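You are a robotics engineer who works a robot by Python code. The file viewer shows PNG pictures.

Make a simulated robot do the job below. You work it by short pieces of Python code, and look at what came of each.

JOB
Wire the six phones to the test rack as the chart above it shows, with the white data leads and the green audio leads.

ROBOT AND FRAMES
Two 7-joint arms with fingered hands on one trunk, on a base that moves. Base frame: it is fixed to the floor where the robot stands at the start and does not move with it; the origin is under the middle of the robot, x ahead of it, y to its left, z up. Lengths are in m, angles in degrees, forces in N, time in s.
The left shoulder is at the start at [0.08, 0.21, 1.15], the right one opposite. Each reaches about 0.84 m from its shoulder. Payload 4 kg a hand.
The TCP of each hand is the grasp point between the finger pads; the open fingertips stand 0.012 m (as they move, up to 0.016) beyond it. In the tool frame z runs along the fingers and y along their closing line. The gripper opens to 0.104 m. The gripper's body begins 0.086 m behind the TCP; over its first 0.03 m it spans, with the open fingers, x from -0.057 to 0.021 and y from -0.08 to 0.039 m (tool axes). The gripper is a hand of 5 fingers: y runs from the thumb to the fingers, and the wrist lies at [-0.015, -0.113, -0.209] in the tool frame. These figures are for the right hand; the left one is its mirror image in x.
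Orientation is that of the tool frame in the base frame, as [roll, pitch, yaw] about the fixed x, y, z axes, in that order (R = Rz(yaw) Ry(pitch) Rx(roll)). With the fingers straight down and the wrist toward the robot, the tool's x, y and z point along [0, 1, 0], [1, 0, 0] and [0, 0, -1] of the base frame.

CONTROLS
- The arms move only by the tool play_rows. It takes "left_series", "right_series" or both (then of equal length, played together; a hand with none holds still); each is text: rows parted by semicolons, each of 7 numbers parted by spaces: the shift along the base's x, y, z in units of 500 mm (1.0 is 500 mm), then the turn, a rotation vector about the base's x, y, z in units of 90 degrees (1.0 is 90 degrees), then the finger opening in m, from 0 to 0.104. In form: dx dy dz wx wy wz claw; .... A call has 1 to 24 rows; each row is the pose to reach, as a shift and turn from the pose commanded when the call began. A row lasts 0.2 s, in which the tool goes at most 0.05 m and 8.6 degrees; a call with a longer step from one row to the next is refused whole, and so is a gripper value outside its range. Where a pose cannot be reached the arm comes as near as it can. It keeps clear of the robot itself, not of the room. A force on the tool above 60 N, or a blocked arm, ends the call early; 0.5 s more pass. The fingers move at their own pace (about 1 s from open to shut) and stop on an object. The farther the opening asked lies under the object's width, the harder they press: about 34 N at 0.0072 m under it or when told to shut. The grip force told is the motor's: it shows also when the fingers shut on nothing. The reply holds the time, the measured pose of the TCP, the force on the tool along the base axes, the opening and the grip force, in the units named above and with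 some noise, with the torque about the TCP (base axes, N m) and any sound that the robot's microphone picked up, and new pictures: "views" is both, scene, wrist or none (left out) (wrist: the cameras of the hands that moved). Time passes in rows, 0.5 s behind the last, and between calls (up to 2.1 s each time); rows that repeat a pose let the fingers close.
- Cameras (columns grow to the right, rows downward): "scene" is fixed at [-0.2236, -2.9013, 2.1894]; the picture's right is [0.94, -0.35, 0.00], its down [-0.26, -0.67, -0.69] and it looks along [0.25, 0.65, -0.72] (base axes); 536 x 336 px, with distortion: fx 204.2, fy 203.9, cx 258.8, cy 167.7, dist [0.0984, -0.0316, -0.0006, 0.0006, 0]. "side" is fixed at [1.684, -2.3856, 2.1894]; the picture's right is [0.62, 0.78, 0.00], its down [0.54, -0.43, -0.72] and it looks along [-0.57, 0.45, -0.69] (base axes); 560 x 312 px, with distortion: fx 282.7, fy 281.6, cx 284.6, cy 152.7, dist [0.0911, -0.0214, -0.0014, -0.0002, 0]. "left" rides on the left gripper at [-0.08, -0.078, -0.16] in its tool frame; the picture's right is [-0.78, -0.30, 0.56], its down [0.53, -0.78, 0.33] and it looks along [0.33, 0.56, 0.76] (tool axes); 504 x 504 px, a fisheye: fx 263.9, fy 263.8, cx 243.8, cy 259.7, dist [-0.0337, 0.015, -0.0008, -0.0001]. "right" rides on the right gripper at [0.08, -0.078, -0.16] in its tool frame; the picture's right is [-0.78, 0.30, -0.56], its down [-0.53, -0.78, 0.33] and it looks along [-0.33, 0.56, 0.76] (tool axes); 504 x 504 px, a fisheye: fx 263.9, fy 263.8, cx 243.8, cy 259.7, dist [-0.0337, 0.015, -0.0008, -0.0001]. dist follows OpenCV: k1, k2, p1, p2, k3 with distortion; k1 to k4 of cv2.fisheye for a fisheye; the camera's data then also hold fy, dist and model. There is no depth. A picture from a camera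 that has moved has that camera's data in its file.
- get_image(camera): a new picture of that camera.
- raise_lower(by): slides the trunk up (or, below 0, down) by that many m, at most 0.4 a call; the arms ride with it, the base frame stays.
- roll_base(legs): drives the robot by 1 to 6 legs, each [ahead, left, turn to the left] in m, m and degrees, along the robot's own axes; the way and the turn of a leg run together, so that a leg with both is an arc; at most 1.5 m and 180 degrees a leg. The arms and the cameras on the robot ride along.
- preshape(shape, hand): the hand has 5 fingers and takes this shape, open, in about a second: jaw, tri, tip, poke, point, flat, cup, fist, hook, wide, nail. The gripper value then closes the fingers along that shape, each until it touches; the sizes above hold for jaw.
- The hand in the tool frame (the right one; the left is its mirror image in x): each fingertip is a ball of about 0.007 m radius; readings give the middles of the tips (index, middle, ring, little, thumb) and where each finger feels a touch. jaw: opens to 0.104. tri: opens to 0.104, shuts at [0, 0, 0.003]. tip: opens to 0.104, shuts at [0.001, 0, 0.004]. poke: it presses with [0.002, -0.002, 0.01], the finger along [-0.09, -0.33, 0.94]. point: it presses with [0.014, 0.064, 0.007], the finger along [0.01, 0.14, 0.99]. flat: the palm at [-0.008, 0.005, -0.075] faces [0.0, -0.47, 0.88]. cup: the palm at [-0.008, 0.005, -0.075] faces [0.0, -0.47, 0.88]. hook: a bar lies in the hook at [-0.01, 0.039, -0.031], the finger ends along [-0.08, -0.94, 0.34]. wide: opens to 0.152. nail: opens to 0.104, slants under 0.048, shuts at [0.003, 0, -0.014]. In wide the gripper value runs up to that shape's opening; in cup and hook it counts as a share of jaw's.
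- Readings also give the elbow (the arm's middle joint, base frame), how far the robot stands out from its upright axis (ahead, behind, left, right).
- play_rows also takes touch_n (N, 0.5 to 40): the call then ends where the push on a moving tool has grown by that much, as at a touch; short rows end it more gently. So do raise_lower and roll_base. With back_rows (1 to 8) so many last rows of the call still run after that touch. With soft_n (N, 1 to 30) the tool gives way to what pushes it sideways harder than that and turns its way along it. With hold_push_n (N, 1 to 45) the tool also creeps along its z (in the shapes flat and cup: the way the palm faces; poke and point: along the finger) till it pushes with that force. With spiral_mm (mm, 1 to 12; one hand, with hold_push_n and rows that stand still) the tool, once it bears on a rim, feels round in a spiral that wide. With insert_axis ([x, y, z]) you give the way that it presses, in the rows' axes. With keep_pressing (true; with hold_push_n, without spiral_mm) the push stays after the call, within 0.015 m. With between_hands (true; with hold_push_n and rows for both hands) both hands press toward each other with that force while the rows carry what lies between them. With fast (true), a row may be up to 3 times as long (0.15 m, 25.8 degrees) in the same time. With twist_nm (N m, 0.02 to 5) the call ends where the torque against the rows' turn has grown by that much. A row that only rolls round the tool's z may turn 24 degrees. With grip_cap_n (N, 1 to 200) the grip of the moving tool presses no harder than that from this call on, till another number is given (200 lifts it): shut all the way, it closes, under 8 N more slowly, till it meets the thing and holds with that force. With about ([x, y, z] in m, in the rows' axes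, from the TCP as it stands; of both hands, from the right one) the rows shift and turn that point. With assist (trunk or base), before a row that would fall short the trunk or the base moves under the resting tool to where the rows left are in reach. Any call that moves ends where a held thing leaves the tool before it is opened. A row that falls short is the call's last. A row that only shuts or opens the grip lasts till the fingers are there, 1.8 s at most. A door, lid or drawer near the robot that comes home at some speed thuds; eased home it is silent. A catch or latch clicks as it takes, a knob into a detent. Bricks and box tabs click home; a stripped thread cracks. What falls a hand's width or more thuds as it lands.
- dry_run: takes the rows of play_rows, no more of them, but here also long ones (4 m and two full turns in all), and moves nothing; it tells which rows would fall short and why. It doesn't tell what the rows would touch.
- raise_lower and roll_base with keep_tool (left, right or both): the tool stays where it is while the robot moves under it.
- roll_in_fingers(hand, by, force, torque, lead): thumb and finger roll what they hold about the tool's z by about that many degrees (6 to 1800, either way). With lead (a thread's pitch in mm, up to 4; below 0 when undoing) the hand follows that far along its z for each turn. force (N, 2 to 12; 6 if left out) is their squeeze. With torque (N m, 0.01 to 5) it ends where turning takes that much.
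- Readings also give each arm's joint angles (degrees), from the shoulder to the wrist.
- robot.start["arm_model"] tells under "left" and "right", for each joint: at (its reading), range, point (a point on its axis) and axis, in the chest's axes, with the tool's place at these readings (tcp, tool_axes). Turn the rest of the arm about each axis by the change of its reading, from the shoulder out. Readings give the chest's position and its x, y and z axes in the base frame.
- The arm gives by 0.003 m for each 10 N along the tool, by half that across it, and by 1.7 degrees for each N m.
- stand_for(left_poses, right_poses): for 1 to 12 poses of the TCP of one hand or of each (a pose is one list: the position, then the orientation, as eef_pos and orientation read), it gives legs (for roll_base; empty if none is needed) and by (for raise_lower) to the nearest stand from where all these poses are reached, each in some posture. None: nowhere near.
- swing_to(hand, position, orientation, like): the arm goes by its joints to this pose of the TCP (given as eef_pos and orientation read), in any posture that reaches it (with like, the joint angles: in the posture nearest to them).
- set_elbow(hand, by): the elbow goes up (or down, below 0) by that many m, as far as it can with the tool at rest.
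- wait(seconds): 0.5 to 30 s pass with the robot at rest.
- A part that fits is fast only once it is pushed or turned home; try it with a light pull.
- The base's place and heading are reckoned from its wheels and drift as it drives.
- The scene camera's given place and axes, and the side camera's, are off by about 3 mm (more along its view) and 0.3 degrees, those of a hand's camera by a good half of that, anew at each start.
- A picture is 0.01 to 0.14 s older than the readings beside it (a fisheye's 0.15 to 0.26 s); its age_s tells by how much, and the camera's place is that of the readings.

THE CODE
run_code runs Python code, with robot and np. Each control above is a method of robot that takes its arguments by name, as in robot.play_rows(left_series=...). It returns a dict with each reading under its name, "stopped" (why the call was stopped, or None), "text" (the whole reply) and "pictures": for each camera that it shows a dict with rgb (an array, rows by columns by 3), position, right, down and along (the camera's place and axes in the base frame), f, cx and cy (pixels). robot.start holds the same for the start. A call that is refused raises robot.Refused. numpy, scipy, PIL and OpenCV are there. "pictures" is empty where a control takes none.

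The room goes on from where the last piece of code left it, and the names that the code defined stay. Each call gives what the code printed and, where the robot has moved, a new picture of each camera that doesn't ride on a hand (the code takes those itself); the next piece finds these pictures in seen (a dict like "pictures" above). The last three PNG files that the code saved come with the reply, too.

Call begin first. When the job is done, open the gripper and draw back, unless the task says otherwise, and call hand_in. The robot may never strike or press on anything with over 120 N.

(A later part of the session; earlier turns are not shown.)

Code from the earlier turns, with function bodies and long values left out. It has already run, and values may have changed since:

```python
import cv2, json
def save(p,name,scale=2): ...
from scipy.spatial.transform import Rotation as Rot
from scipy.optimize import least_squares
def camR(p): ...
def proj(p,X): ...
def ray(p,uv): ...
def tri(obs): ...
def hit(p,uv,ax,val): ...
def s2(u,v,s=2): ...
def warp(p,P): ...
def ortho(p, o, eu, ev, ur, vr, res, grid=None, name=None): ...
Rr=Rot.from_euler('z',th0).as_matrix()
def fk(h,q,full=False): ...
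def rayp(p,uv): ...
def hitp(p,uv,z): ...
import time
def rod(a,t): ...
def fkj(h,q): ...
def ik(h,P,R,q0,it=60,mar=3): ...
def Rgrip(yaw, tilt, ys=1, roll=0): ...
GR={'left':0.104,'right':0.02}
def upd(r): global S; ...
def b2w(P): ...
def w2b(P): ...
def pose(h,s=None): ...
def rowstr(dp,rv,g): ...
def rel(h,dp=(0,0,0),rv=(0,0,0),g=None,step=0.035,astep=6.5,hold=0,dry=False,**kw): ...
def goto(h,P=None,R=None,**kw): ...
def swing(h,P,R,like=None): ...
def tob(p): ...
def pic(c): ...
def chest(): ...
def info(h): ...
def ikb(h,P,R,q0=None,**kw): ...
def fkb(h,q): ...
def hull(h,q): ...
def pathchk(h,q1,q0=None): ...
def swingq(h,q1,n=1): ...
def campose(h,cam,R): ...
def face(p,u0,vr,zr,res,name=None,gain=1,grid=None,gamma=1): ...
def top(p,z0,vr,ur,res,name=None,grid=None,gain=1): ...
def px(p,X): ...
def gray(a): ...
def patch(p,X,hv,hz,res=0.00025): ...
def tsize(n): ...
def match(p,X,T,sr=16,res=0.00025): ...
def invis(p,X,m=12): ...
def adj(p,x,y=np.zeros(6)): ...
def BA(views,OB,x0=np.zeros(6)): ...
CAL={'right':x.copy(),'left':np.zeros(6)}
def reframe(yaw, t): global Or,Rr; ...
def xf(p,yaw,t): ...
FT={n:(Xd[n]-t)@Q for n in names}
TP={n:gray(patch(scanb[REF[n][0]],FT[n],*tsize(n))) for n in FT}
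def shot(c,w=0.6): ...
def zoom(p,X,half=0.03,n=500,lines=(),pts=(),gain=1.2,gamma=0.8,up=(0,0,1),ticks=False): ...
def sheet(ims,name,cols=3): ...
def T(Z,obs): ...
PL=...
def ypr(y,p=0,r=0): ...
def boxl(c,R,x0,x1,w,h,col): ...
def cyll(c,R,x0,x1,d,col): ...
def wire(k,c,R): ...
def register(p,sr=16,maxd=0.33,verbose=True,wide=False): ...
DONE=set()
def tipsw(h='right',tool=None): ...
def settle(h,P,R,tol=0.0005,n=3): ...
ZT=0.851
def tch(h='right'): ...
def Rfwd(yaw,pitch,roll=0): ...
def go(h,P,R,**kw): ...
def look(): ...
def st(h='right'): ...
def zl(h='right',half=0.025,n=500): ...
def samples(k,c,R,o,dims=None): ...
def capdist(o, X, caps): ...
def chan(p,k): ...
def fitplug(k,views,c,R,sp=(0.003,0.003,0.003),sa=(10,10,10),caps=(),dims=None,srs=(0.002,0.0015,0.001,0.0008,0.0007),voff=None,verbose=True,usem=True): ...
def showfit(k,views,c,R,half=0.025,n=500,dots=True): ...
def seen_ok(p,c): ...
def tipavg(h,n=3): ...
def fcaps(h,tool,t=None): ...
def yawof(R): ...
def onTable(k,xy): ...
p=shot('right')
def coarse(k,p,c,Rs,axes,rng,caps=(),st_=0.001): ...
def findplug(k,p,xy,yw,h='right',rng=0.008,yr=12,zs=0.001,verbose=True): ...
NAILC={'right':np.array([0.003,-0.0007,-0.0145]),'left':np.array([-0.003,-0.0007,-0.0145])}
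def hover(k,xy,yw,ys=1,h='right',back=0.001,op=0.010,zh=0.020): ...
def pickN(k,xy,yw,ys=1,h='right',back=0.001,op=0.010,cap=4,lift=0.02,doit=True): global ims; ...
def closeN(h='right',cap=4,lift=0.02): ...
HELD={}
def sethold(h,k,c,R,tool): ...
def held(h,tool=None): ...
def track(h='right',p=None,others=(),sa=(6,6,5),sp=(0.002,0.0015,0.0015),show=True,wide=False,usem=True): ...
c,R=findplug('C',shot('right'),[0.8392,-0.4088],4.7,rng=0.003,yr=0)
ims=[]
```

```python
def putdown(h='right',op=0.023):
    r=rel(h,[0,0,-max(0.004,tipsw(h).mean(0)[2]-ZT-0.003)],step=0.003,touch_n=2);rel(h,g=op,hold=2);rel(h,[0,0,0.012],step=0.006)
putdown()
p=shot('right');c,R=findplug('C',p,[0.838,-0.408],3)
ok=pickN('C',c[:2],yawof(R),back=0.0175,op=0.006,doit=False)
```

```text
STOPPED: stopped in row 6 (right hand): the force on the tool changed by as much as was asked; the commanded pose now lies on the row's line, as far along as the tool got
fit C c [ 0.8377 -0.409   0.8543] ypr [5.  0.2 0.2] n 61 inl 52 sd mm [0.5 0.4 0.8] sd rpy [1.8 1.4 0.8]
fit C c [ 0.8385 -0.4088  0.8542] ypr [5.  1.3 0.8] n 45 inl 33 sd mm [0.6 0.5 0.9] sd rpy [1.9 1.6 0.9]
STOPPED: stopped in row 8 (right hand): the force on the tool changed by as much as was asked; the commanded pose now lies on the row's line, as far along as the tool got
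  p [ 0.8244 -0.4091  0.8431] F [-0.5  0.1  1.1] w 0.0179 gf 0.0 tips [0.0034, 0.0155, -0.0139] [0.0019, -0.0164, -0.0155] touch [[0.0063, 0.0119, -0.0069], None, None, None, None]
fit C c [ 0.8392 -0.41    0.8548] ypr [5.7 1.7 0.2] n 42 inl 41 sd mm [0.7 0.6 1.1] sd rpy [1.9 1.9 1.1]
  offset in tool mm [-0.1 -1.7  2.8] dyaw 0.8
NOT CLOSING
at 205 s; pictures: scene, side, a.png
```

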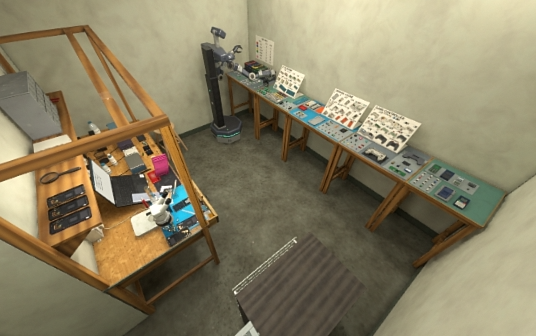

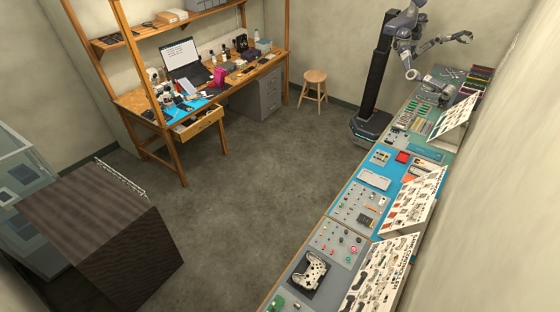

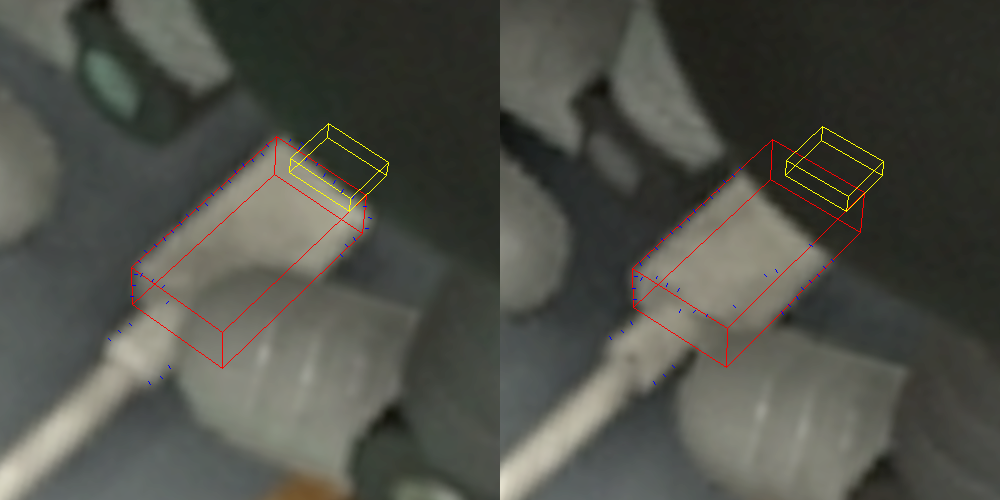

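```python
sethold('right','C',np.array([0.8392,-0.409,0.8545]),ypr(5.5),pose('right'))
ims=[];ok=closeN(cap=5,lift=0.015)
if ok:
    rel('right',hold=2,grip_cap_n=12);st();zl()
    r=rel('right',[0,0,0.04],step=0.008,hold=1);st();p=zl();save(p,'r.png')
sheet(ims,'a.png')
```

```text
p [ 0.8253 -0.4096  0.8439] F [ 0.2 -0.1  3.1] w 0.0001 gf 5.1 tips [0.0051, 0.0039, -0.0127] [0.0033, -0.0091, -0.0133] touch [[0.0077, 0.007, -0.0067], None, None, None, [-0.0031, -0.0064, -0.0115]]
  p [ 0.824  -0.4094  0.8579] F [-0.7 -0.4 -0.5] w 0.0001 gf 4.7 tips [0.0051, 0.0039, -0.0127] [0.003, -0.01, -0.0137] touch None
  p [ 0.8242 -0.4093  0.8579] F [ 0.  -0.4 -0.2] w 0.0001 gf 12.0 tips [0.0037, 0.0044, -0.0131] [0.0033, -0.0096, -0.0137] touch None
  p [ 0.8245 -0.409   0.8988] F [ 0.2  0.4 -0.4] w 0.0001 gf 12.6 tips [0.0037, 0.0044, -0.0131] [0.0033, -0.0096, -0.0137] touch None
at 213 s; pictures: scene, side, r.png, a.png
```

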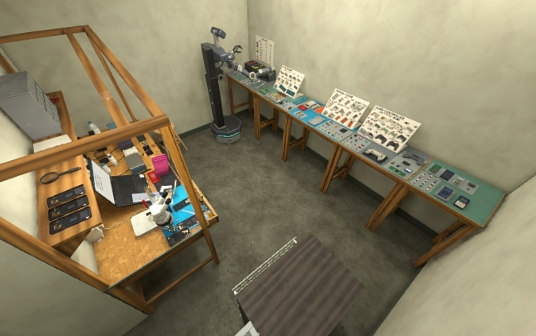

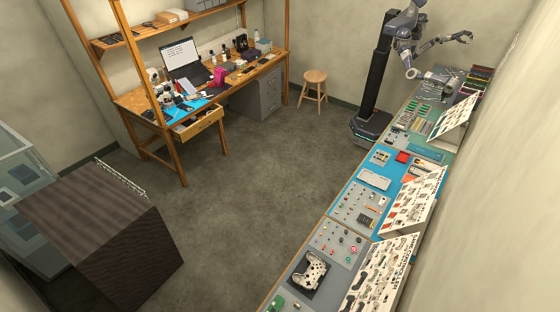

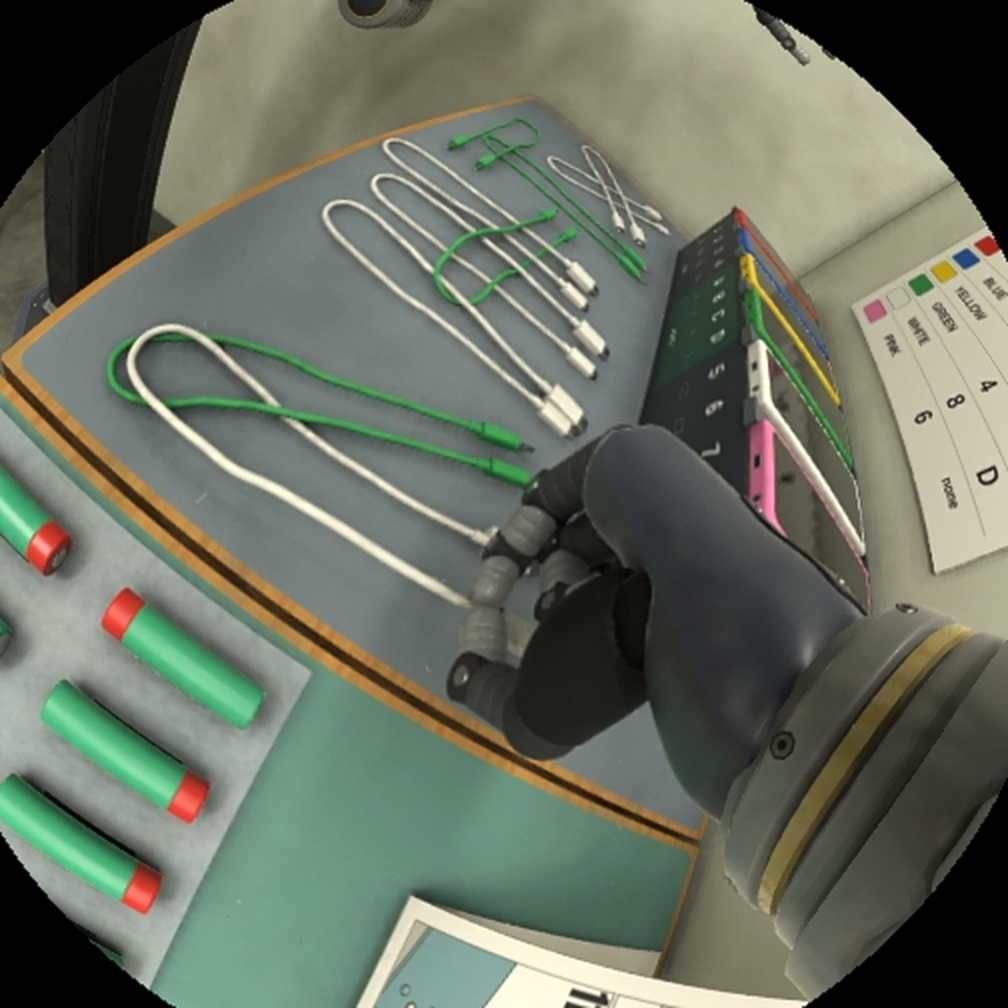

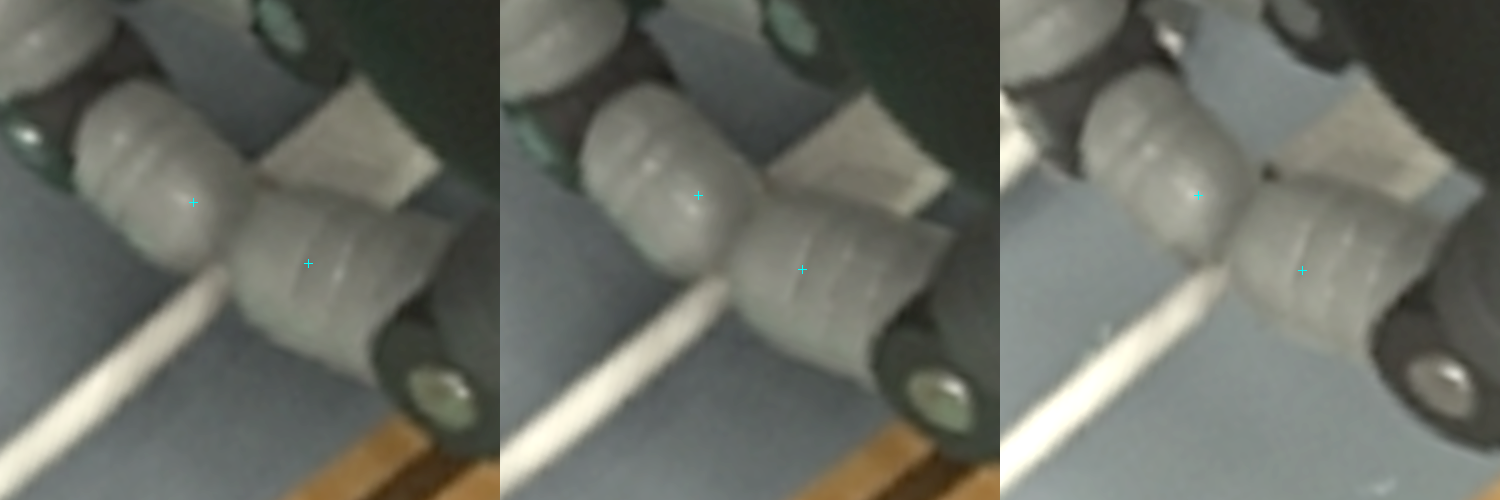

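```python
ims=[]
rel('right',hold=2,grip_cap_n=25);st();zl()
rel('right',[-0.02,0,0.05],step=0.01,hold=1);st();zl()
upd(robot.wait(seconds=10));st();zl()
ab=(pose('right')[1]@[0.003,0,-0.01])
def rot(h,rv_deg,pt,**kw):
    # turn about the bench point pt
    P=pose(h)[0];rv=np.radians(rv_deg);return rel(h,(0,0,0),rv,about=(Rr@(np.array(pt)-P)).tolist(),**kw)
pt=tipsw().mean(0)
rot('right',[-20,0,0],pt,hold=1);st();zl();info('right')
rot('right',[20,0,0],pt,hold=1);rot('right',[0,-25,0],pt,hold=1);st();zl()
rot('right',[0,25,0],pt,hold=1);st();p=zl()
sheet(ims,'a.png');save(p,'r.png')
```

```text
p [ 0.8246 -0.409   0.8985] F [ 0.4  0.2 -0.3] w 0.0001 gf 24.6 tips [0.0038, 0.0042, -0.0144] [0.0022, -0.009, -0.0141] touch None
  p [ 0.8043 -0.4108  0.949 ] F [0.6 0.3 0.3] w 0.0001 gf 25.0 tips [0.0038, 0.0042, -0.0144] [0.0022, -0.009, -0.0141] touch None
  p [ 0.8043 -0.4106  0.9487] F [-0.   0.  -0.2] w 0.0001 gf 25.5 tips [0.0041, 0.0033, -0.0138] [0.0022, -0.009, -0.0141] touch None
  p [ 0.8055 -0.4141  0.9482] F [ 0.4  0.1 -0.7] w 0.0001 gf 24.9 tips [0.0041, 0.0033, -0.0138] [0.0022, -0.009, -0.0141] touch None
right p [ 0.8054 -0.4142  0.9482] z [ 0.006 -0.343 -0.939] y [-0.088  0.936 -0.342] q [44.4, 70.0, -56.1, 59.4, 71.9, -107.4, -87.3] elb [ 0.54 -0.47  1.09] F [ 0.4 -0.2 -0. ] w 0.0001 gf 25.4
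  p [ 0.8112 -0.4089  0.9511] F [ 0.7 -0.6  0.3] w 0.0001 gf 25.4 tips [0.0036, 0.0037, -0.0145] [0.0022, -0.009, -0.0141] touch None
  p [ 0.8049 -0.4094  0.9469] F [0.2 1.  0. ] w 0.0001 gf 24.7 tips [0.0036, 0.0037, -0.0145] [0.0022, -0.009, -0.0141] touch None
at 237 s; pictures: scene, side, a.png, r.png
```

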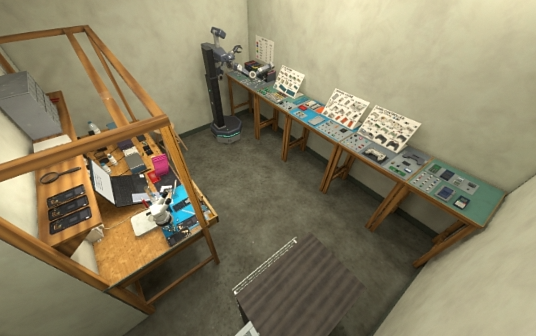

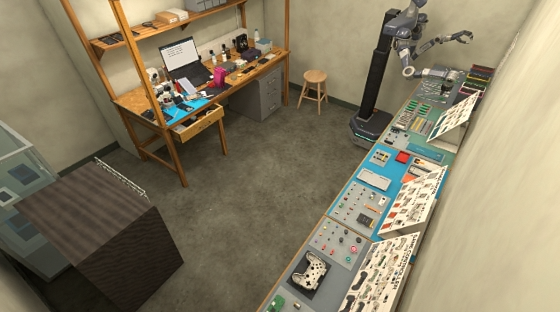

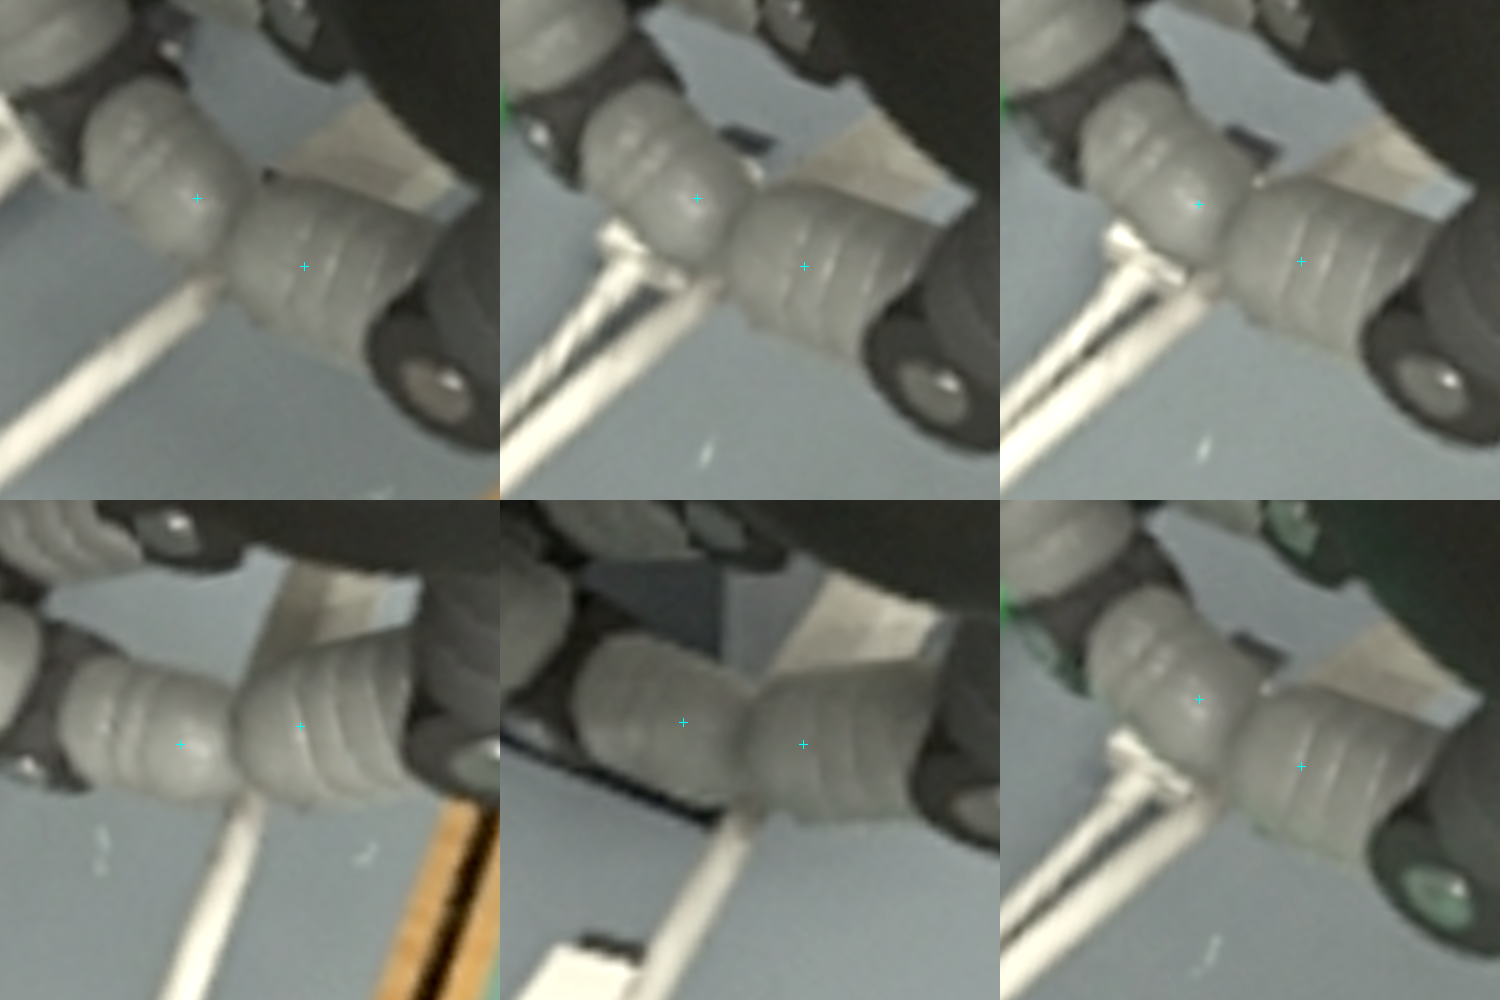

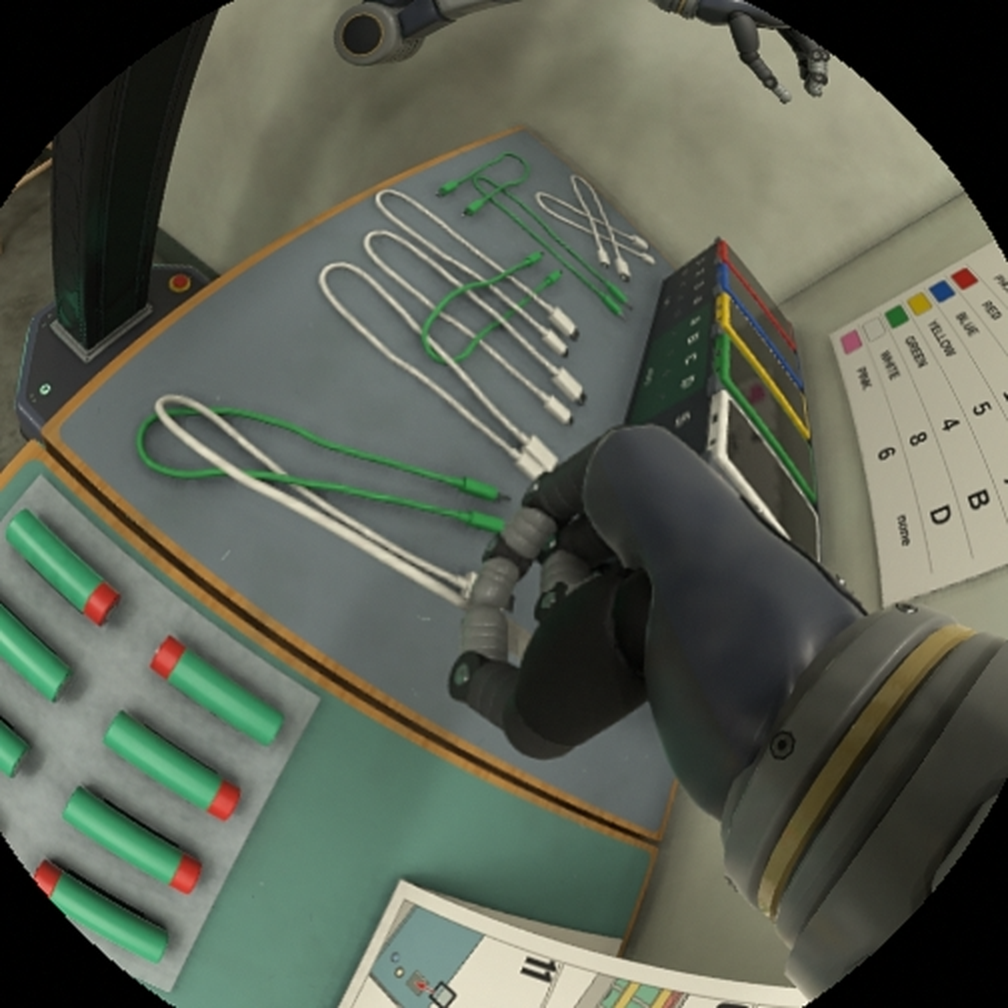

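```python
def bestik(h,P,R,base,seeds):
    b=np.array(base[:3]);Q=ypr(base[3]) if len(base)>3 else np.eye(3);out=[]
    for s in seeds:
        q,e,m,pts=ik(h,(np.array(P)-b)@Q,Q.T@R,s,it=45);pts=pts@Q.T+b
        if e<0.002 and pts[3:,1].max()<0.27: out.append((m,q,pts))
    return max(out,key=lambda a:a[0]) if out else None
seedsA=[[0,50,0,70,0,-80,90],[-20,50,40,70,-60,-80,60],[30,50,-40,70,60,-60,120],[-10,60,60,70,-100,-60,150],[20,50,-40,70,60,-80,-90]]
t=time.time()
for base in [(0.34,-0.2,1.2),(0.34,-0.05,1.2),(0.36,-0.12,1.3)]:
    print(base)
    for h,ys,nm in [('right',-1,'rightA'),('left',1,'leftA')]:
        line=[]
        for v in (0.2,0.1,0,-0.1,-0.2,-0.3):
            b=bestik(h,[0.875,v,0.885],Rgrip(0,0,ys),base,seedsA);line.append(None if b is None else (int(b[0]),b[1].round().astype(int).tolist()))
        print(' ',nm);[print('     ',v,l) for v,l in zip((0.2,0.1,0,-0.1,-0.2,-0.3),line)]
print(time.time()-t)
```

```text
(0.34, -0.2, 1.2)
  rightA
      0.2 None
      0.1 None
      0 None
      -0.1 None
      -0.2 (16, [-53, 73, 73, 36, -101, -98, 108])
      -0.3 (24, [-55, 68, 76, 57, -101, -90, 91])
  leftA
      0.2 (42, [-25, 61, 72, 72, -86, -72, 53])
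      0.1 (37, [-39, 62, 75, 74, -92, -78, 63])
      0 (31, [-50, 65, 76, 69, -97, -84, 76])
      -0.1 (24, [-55, 68, 76, 57, -101, -90, 91])
      -0.2 (16, [-53, 73, 73, 36, -101, -98, 108])
      -0.3 None
(0.34, -0.05, 1.2)
  rightA
      0.2 None
      0.1 None
      0 (11, [-47, 76, 67, 15, -95, -103, 121])
      -0.1 (20, [-55, 71, 75, 48, -102, -94, 99])
      -0.2 (28, [-53, 66, 76, 64, -100, -87, 83])
      -0.3 (34, [-45, 63, 75, 72, -94, -81, 69])
  leftA
      0.2 (34, [-45, 63, 75, 72, -94, -81, 69])
      0.1 (28, [-53, 66, 76, 64, -99, -87, 83])
      0 (20, [-55, 71, 75, 48, -102, -94, 99])
      -0.1 (11, [-47, 76, 67, 15, -95, -103, 121])
      -0.2 None
      -0.3 None
(0.36, -0.12, 1.3)
  rightA
      0.2 None
      0.1 None
      0 None
      -0.1 (18, [-49, 65, 68, 21, -92, -94, 123])
      -0.2 (28, [-56, 58, 75, 49, -93, -86, 103])
      -0.3 (35, [-53, 53, 77, 62, -89, -80, 88])
  leftA
      0.2 (43, [-38, 49, 76, 69, -81, -71, 70])
      0.1 (37, [-50, 51, 77, 66, -87, -78, 82])
      0 (31, [-55, 56, 76, 55, -92, -84, 96])
      -0.1 (24, [-54, 62, 72, 35, -94, -91, 113])
      -0.2 None
      -0.3 None
3.8704798221588135
at 237 s; pictures: none, as the robot has not moved
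```

```python
rel('right',[0,0,-0.03],step=0.01)
r=upd(robot.roll_base(legs=[[0.05,-0.15,0]],keep_tool='right'));print(chest());info('right');info('left')
p=shot('right');q=register(p,sr=40,wide=True);save(p,'r.png')
pL=shot('left');save(pL,'l.png')
```

```text
(array([ 0.3353, -0.2034,  1.2018]), array([[ 0.9997,  0.025 ,  0.0023],
       [-0.025 ,  0.9997, -0.0004],
       [-0.0023,  0.0004,  1.    ]]))
right p [ 0.8066 -0.4117  0.9176] z [ 0.007 -0.003 -1.   ] y [-0.088  0.996 -0.003] q [43.4, 52.4, -52.5, 78.4, 79.6, -102.3, -73.1] elb [ 0.56 -0.59  1.01] F [-0.6 -0.3  0.3] w 0.0001 gf 25.5
left p [ 0.8478 -0.0114  1.1809] z [ 0.939 -0.001 -0.344] y [ 0.344 -0.004  0.939] q [-4.1, 7.0, 5.8, 133.6, 1.2, -33.4, -1.8] elb [0.43 0.   0.91] F [-0.4  0.5 -0.5] w 0.0201 gf 0.1
register: too few 0
at 246 s; pictures: scene, side, r.png, l.png
```

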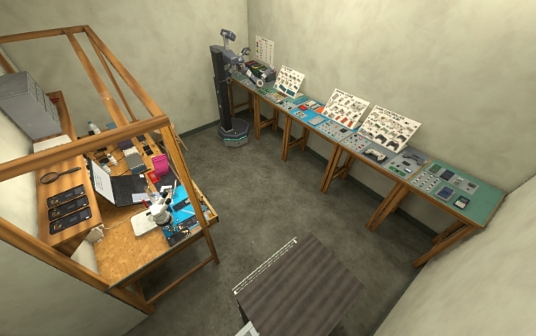

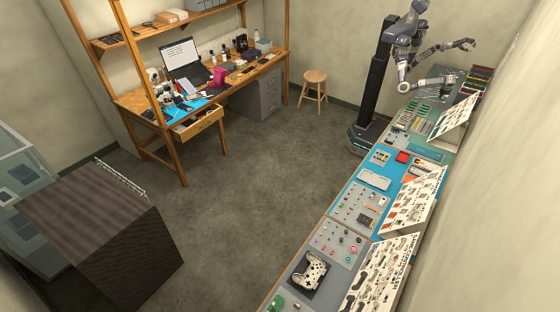

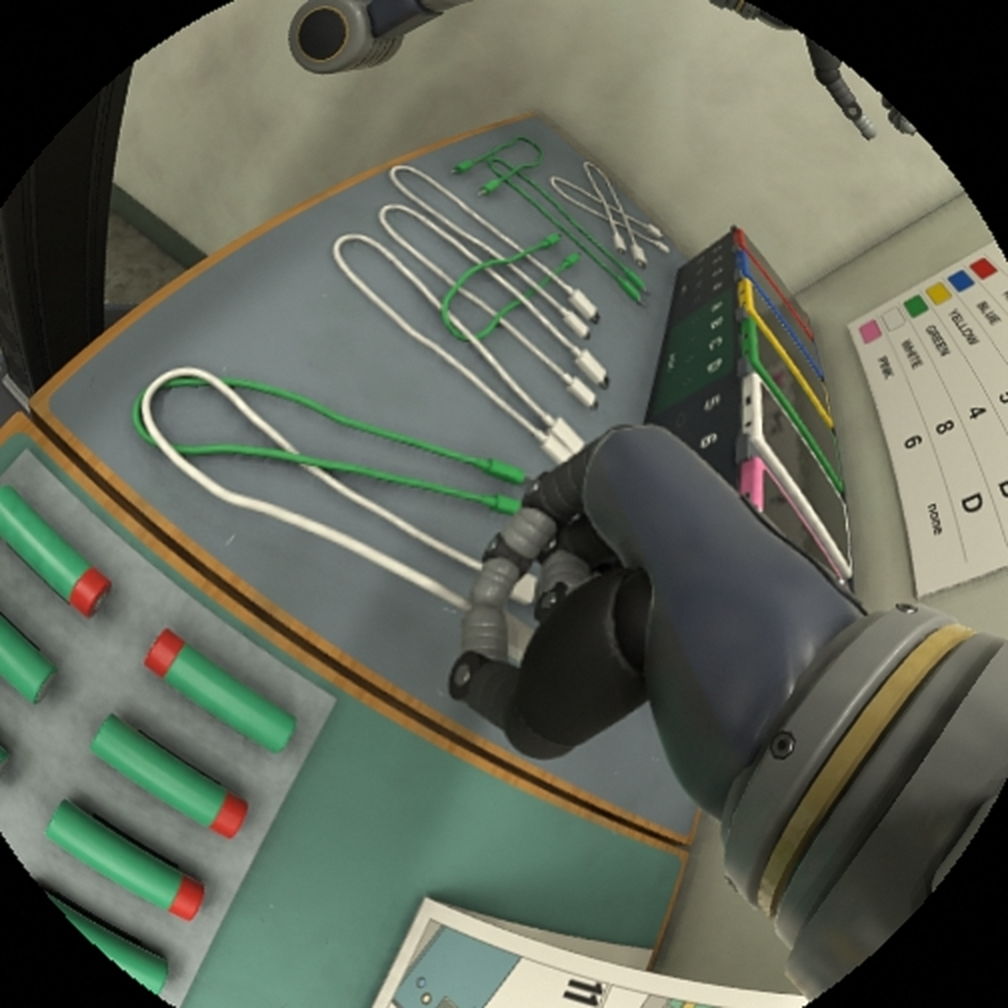

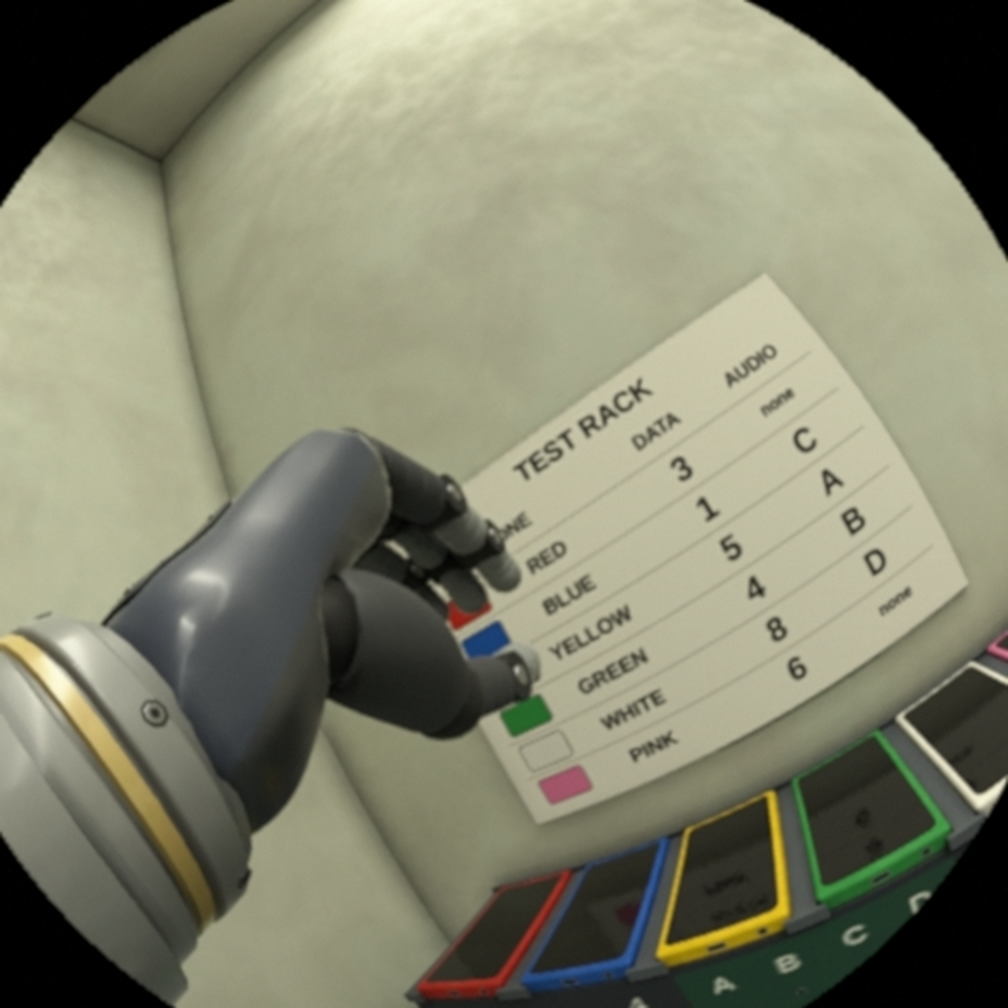

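```python
lscan=[]
upd(robot.preshape(shape='tip',hand='left'));GR['left']=0.02
for cam,yaw,tilt,roll in [([0.74,0.10,1.08],10,65,0),([0.76,0.12,1.02],10,68,0),([0.76,0.02,1.02],10,68,0),([0.70,0.05,1.09],20,45,-15),([0.74,-0.05,1.01],-10,65,15),([0.72,-0.10,1.06],-10,48,0),([0.76,-0.13,1.02],-10,68,0)]:
    R=Rgrip(yaw,tilt,-1,roll);P=campose('left',cam,R);P[2]=max(P[2],1.025)
    try: go('left',P,R,g=0.02)
    except RuntimeError: continue
    lscan.append(shot('left'));info('left')
q=register(lscan[2],sr=48,wide=True);print(q.get('y'));save(lscan[-1],'l.png')
```

```text
left p [0.9291 0.055  1.0844] z [ 0.894  0.155 -0.421] y [ 0.171 -0.985  0.001] q [28.0, 35.0, -4.5, 104.7, 50.7, -81.8, -104.4] elb [0.56 0.08 0.94] F [ 0.2 -0.1 -0.1] w 0.0186 gf 0.0
left p [0.9488 0.0735 1.0327] z [ 0.911  0.163 -0.379] y [ 0.174 -0.985 -0.006] q [28.9, 29.2, -3.9, 98.2, 53.6, -73.4, -117.1] elb [0.53 0.07 0.93] F [-0.2 -0.3  0.1] w 0.0186 gf 0.1
left p [ 0.949  -0.0267  1.0351] z [ 0.914  0.161 -0.371] y [ 0.176 -0.984  0.005] q [17.8, 24.8, -9.8, 105.0, 40.8, -64.2, -104.2] elb [0.52 0.04 0.92] F [0.3 0.  0.1] w 0.0186 gf 0.1
left p [0.8891 0.0238 1.0568] z [ 0.728  0.068 -0.682] y [ 0.329 -0.908  0.26 ] q [24.3, 31.0, -1.4, 110.1, 48.6, -87.1, -78.1] elb [0.54 0.06 0.93] F [ 0.2 -0.1  0.3] w 0.0186 gf 0.0
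left p [ 0.9041 -0.1569  1.024 ] z [ 0.91  -0.05  -0.412] y [-0.17  -0.951 -0.259] q [10.2, 29.2, -21.2, 107.2, 36.1, -76.0, -105.3] elb [0.55 0.03 0.93] F [0.1 0.2 0.2] w 0.0186 gf 0.0
left p [ 0.8773 -0.2062  1.0255] z [ 0.731 -0.127 -0.67 ] y [-0.174 -0.985 -0.002] q [3.3, 35.6, -18.4, 103.1, 41.2, -83.4, -82.5] elb [0.58 0.02 0.95] F [0.3 0.1 0.1] w 0.0186 gf 0.0
left p [ 0.923  -0.2374  1.033 ] z [ 0.913 -0.16  -0.376] y [-0.173 -0.985  0.   ] q [1.1, 29.4, -20.4, 99.5, 38.7, -58.3, -98.3] elb [0.55 0.02 0.93] F [ 0.1 -0.  -0.1] w 0.0186 gf 0.1
reg n 6 dTCP mm [ 1.6  3.6 -0.5] drot [ 0.01 -0.    0.24] med res 0.024
[ 0.0014  0.0028 -0.0005  0.0001 -0.0001  0.0042]
at 267 s; pictures: scene, side, l.png
```

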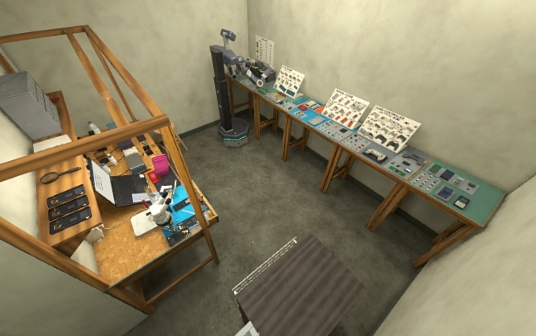

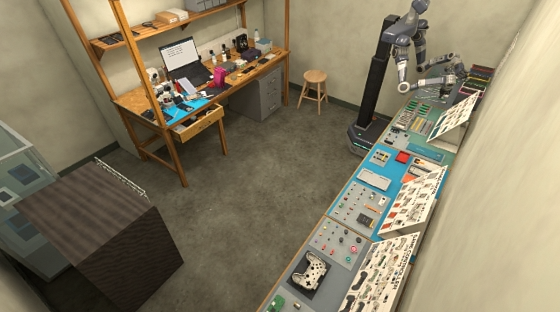

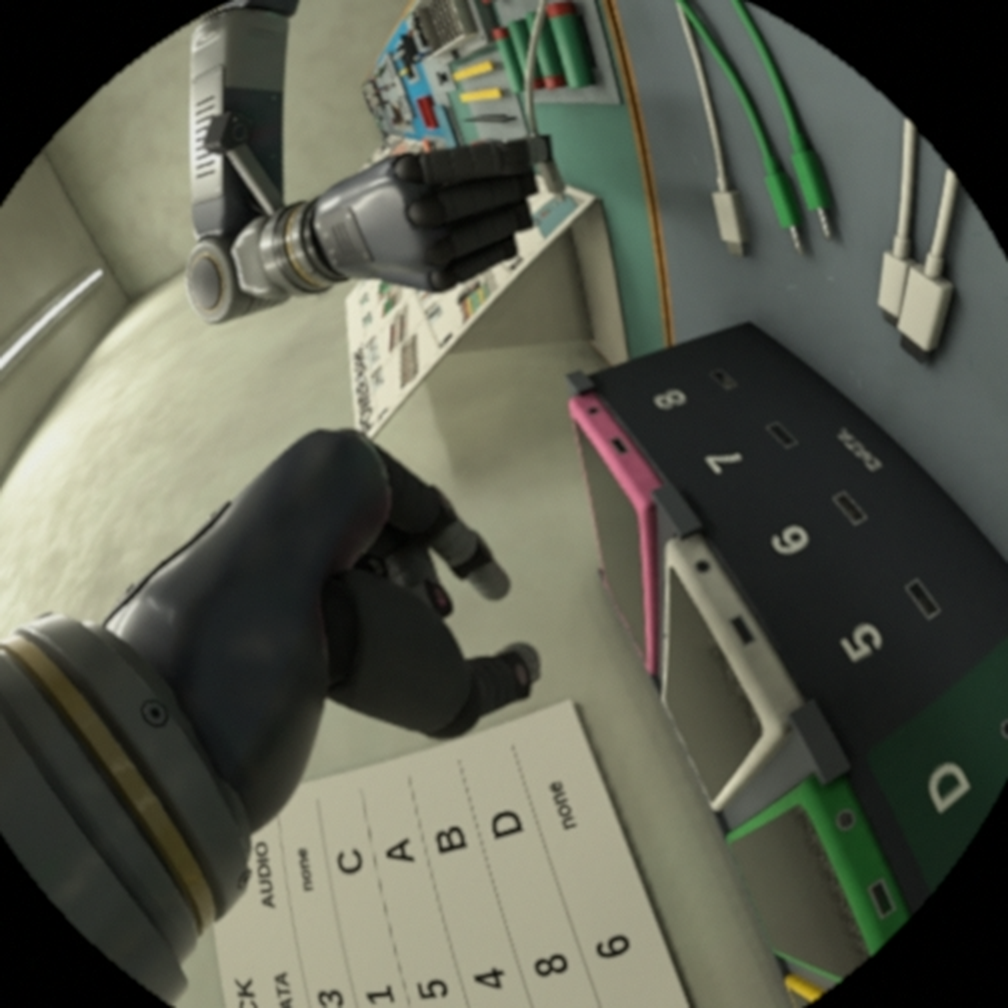

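```python
def calib(views,fitmount=True,sr=40):
    obs=[]
    for p in views:
        q=register(p,sr=sr,wide=True,verbose=False);o=[]
        for n in FT:
            if n[0]!='L' and (n in DONE or n[-1] not in 'CJ' or len(n)<2): continue
            if not invis(q,FT[n]) or np.linalg.norm(FT[n]-q['position'])>0.3: continue
            uv,c=match(q,FT[n],TP[n],10)
            if c>0.82: o.append((FT[n],uv))
        if len(o)>=2: obs.append((p,np.array([a for a,b in o]),np.array([b for a,b in o])))
    nv=len(obs);c0=np.array([0.908,-0.047,0])
    def res(z):
        Q=Rot.from_euler('z',z[6]).as_matrix();t=c0-Q@c0+z[7:10];Y=z[10:].reshape(nv,6)
        return np.concatenate([((proj(adj(p,z[:6],Y[i]),X@Q.T+t)-U)/0.15).ravel() for i,(p,X,U) in enumerate(obs)]+[z[:3]/(0.002 if fitmount else 1e-6),z[3:6]/(0.004 if fitmount else 1e-6),[z[6]/0.03,z[7]/0.03,z[8]/0.03,z[9]/0.0005],(Y[:,:3]/0.0007).ravel(),(Y[:,3:]/0.0015).ravel()])
    s=least_squares(res,np.zeros(10+6*nv),loss='soft_l1',x_scale=0.001);z=s.x;Q=Rot.from_euler('z',z[6]).as_matrix()
    print('views',nv,'obs',[len(o[1]) for o in obs],'mount',z[:6],'yaw',np.degrees(z[6]).round(2),'shift',z[7:10],'med',np.median(np.abs(s.fun[:20]))*0.15)
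    return z[:6],z[6],c0-Q@c0+z[7:10]
xl,yw,t=calib(lscan);CAL['left']=xl;reframe(yw,t)
R=Rgrip(-40,62,-1);P=campose('left',[0.79,-0.22,1.0],R);P[2]=max(P[2],1.02);print(P)
go('left',P,R);info('left')
pL=register(shot('left'));p=shot('right');save(pL,'l.png')
sheet([zoom(q,tipsw().mean(0)+[0.015,0,-0.005],0.03,700) for q in(pL,p)],'a.png')
```

```text
views 7 obs [13, 15, 15, 11, 12, 9, 10] mount [ 0.0002 -0.0008  0.0023 -0.001  -0.0021  0.001 ] yaw -0.22 shift [ 0.001  -0.0047  0.    ] med 0.042541108103051783
[ 0.8769 -0.3947  1.02  ]
left p [ 0.8789 -0.3935  1.0217] z [ 0.68  -0.57  -0.462] y [-0.641 -0.767  0.003] q [-10.0, 45.4, -25.0, 76.3, 63.7, -63.2, -113.8] elb [ 0.61 -0.02  0.98] F [2.6 1.7 2. ] w 0.0183 gf 0.0
reg n 3 dTCP mm [0.3 0.4 0.2] drot [-0.03  0.01  0.03] med res 0.03
at 269 s; pictures: scene, side, l.png, a.png
```

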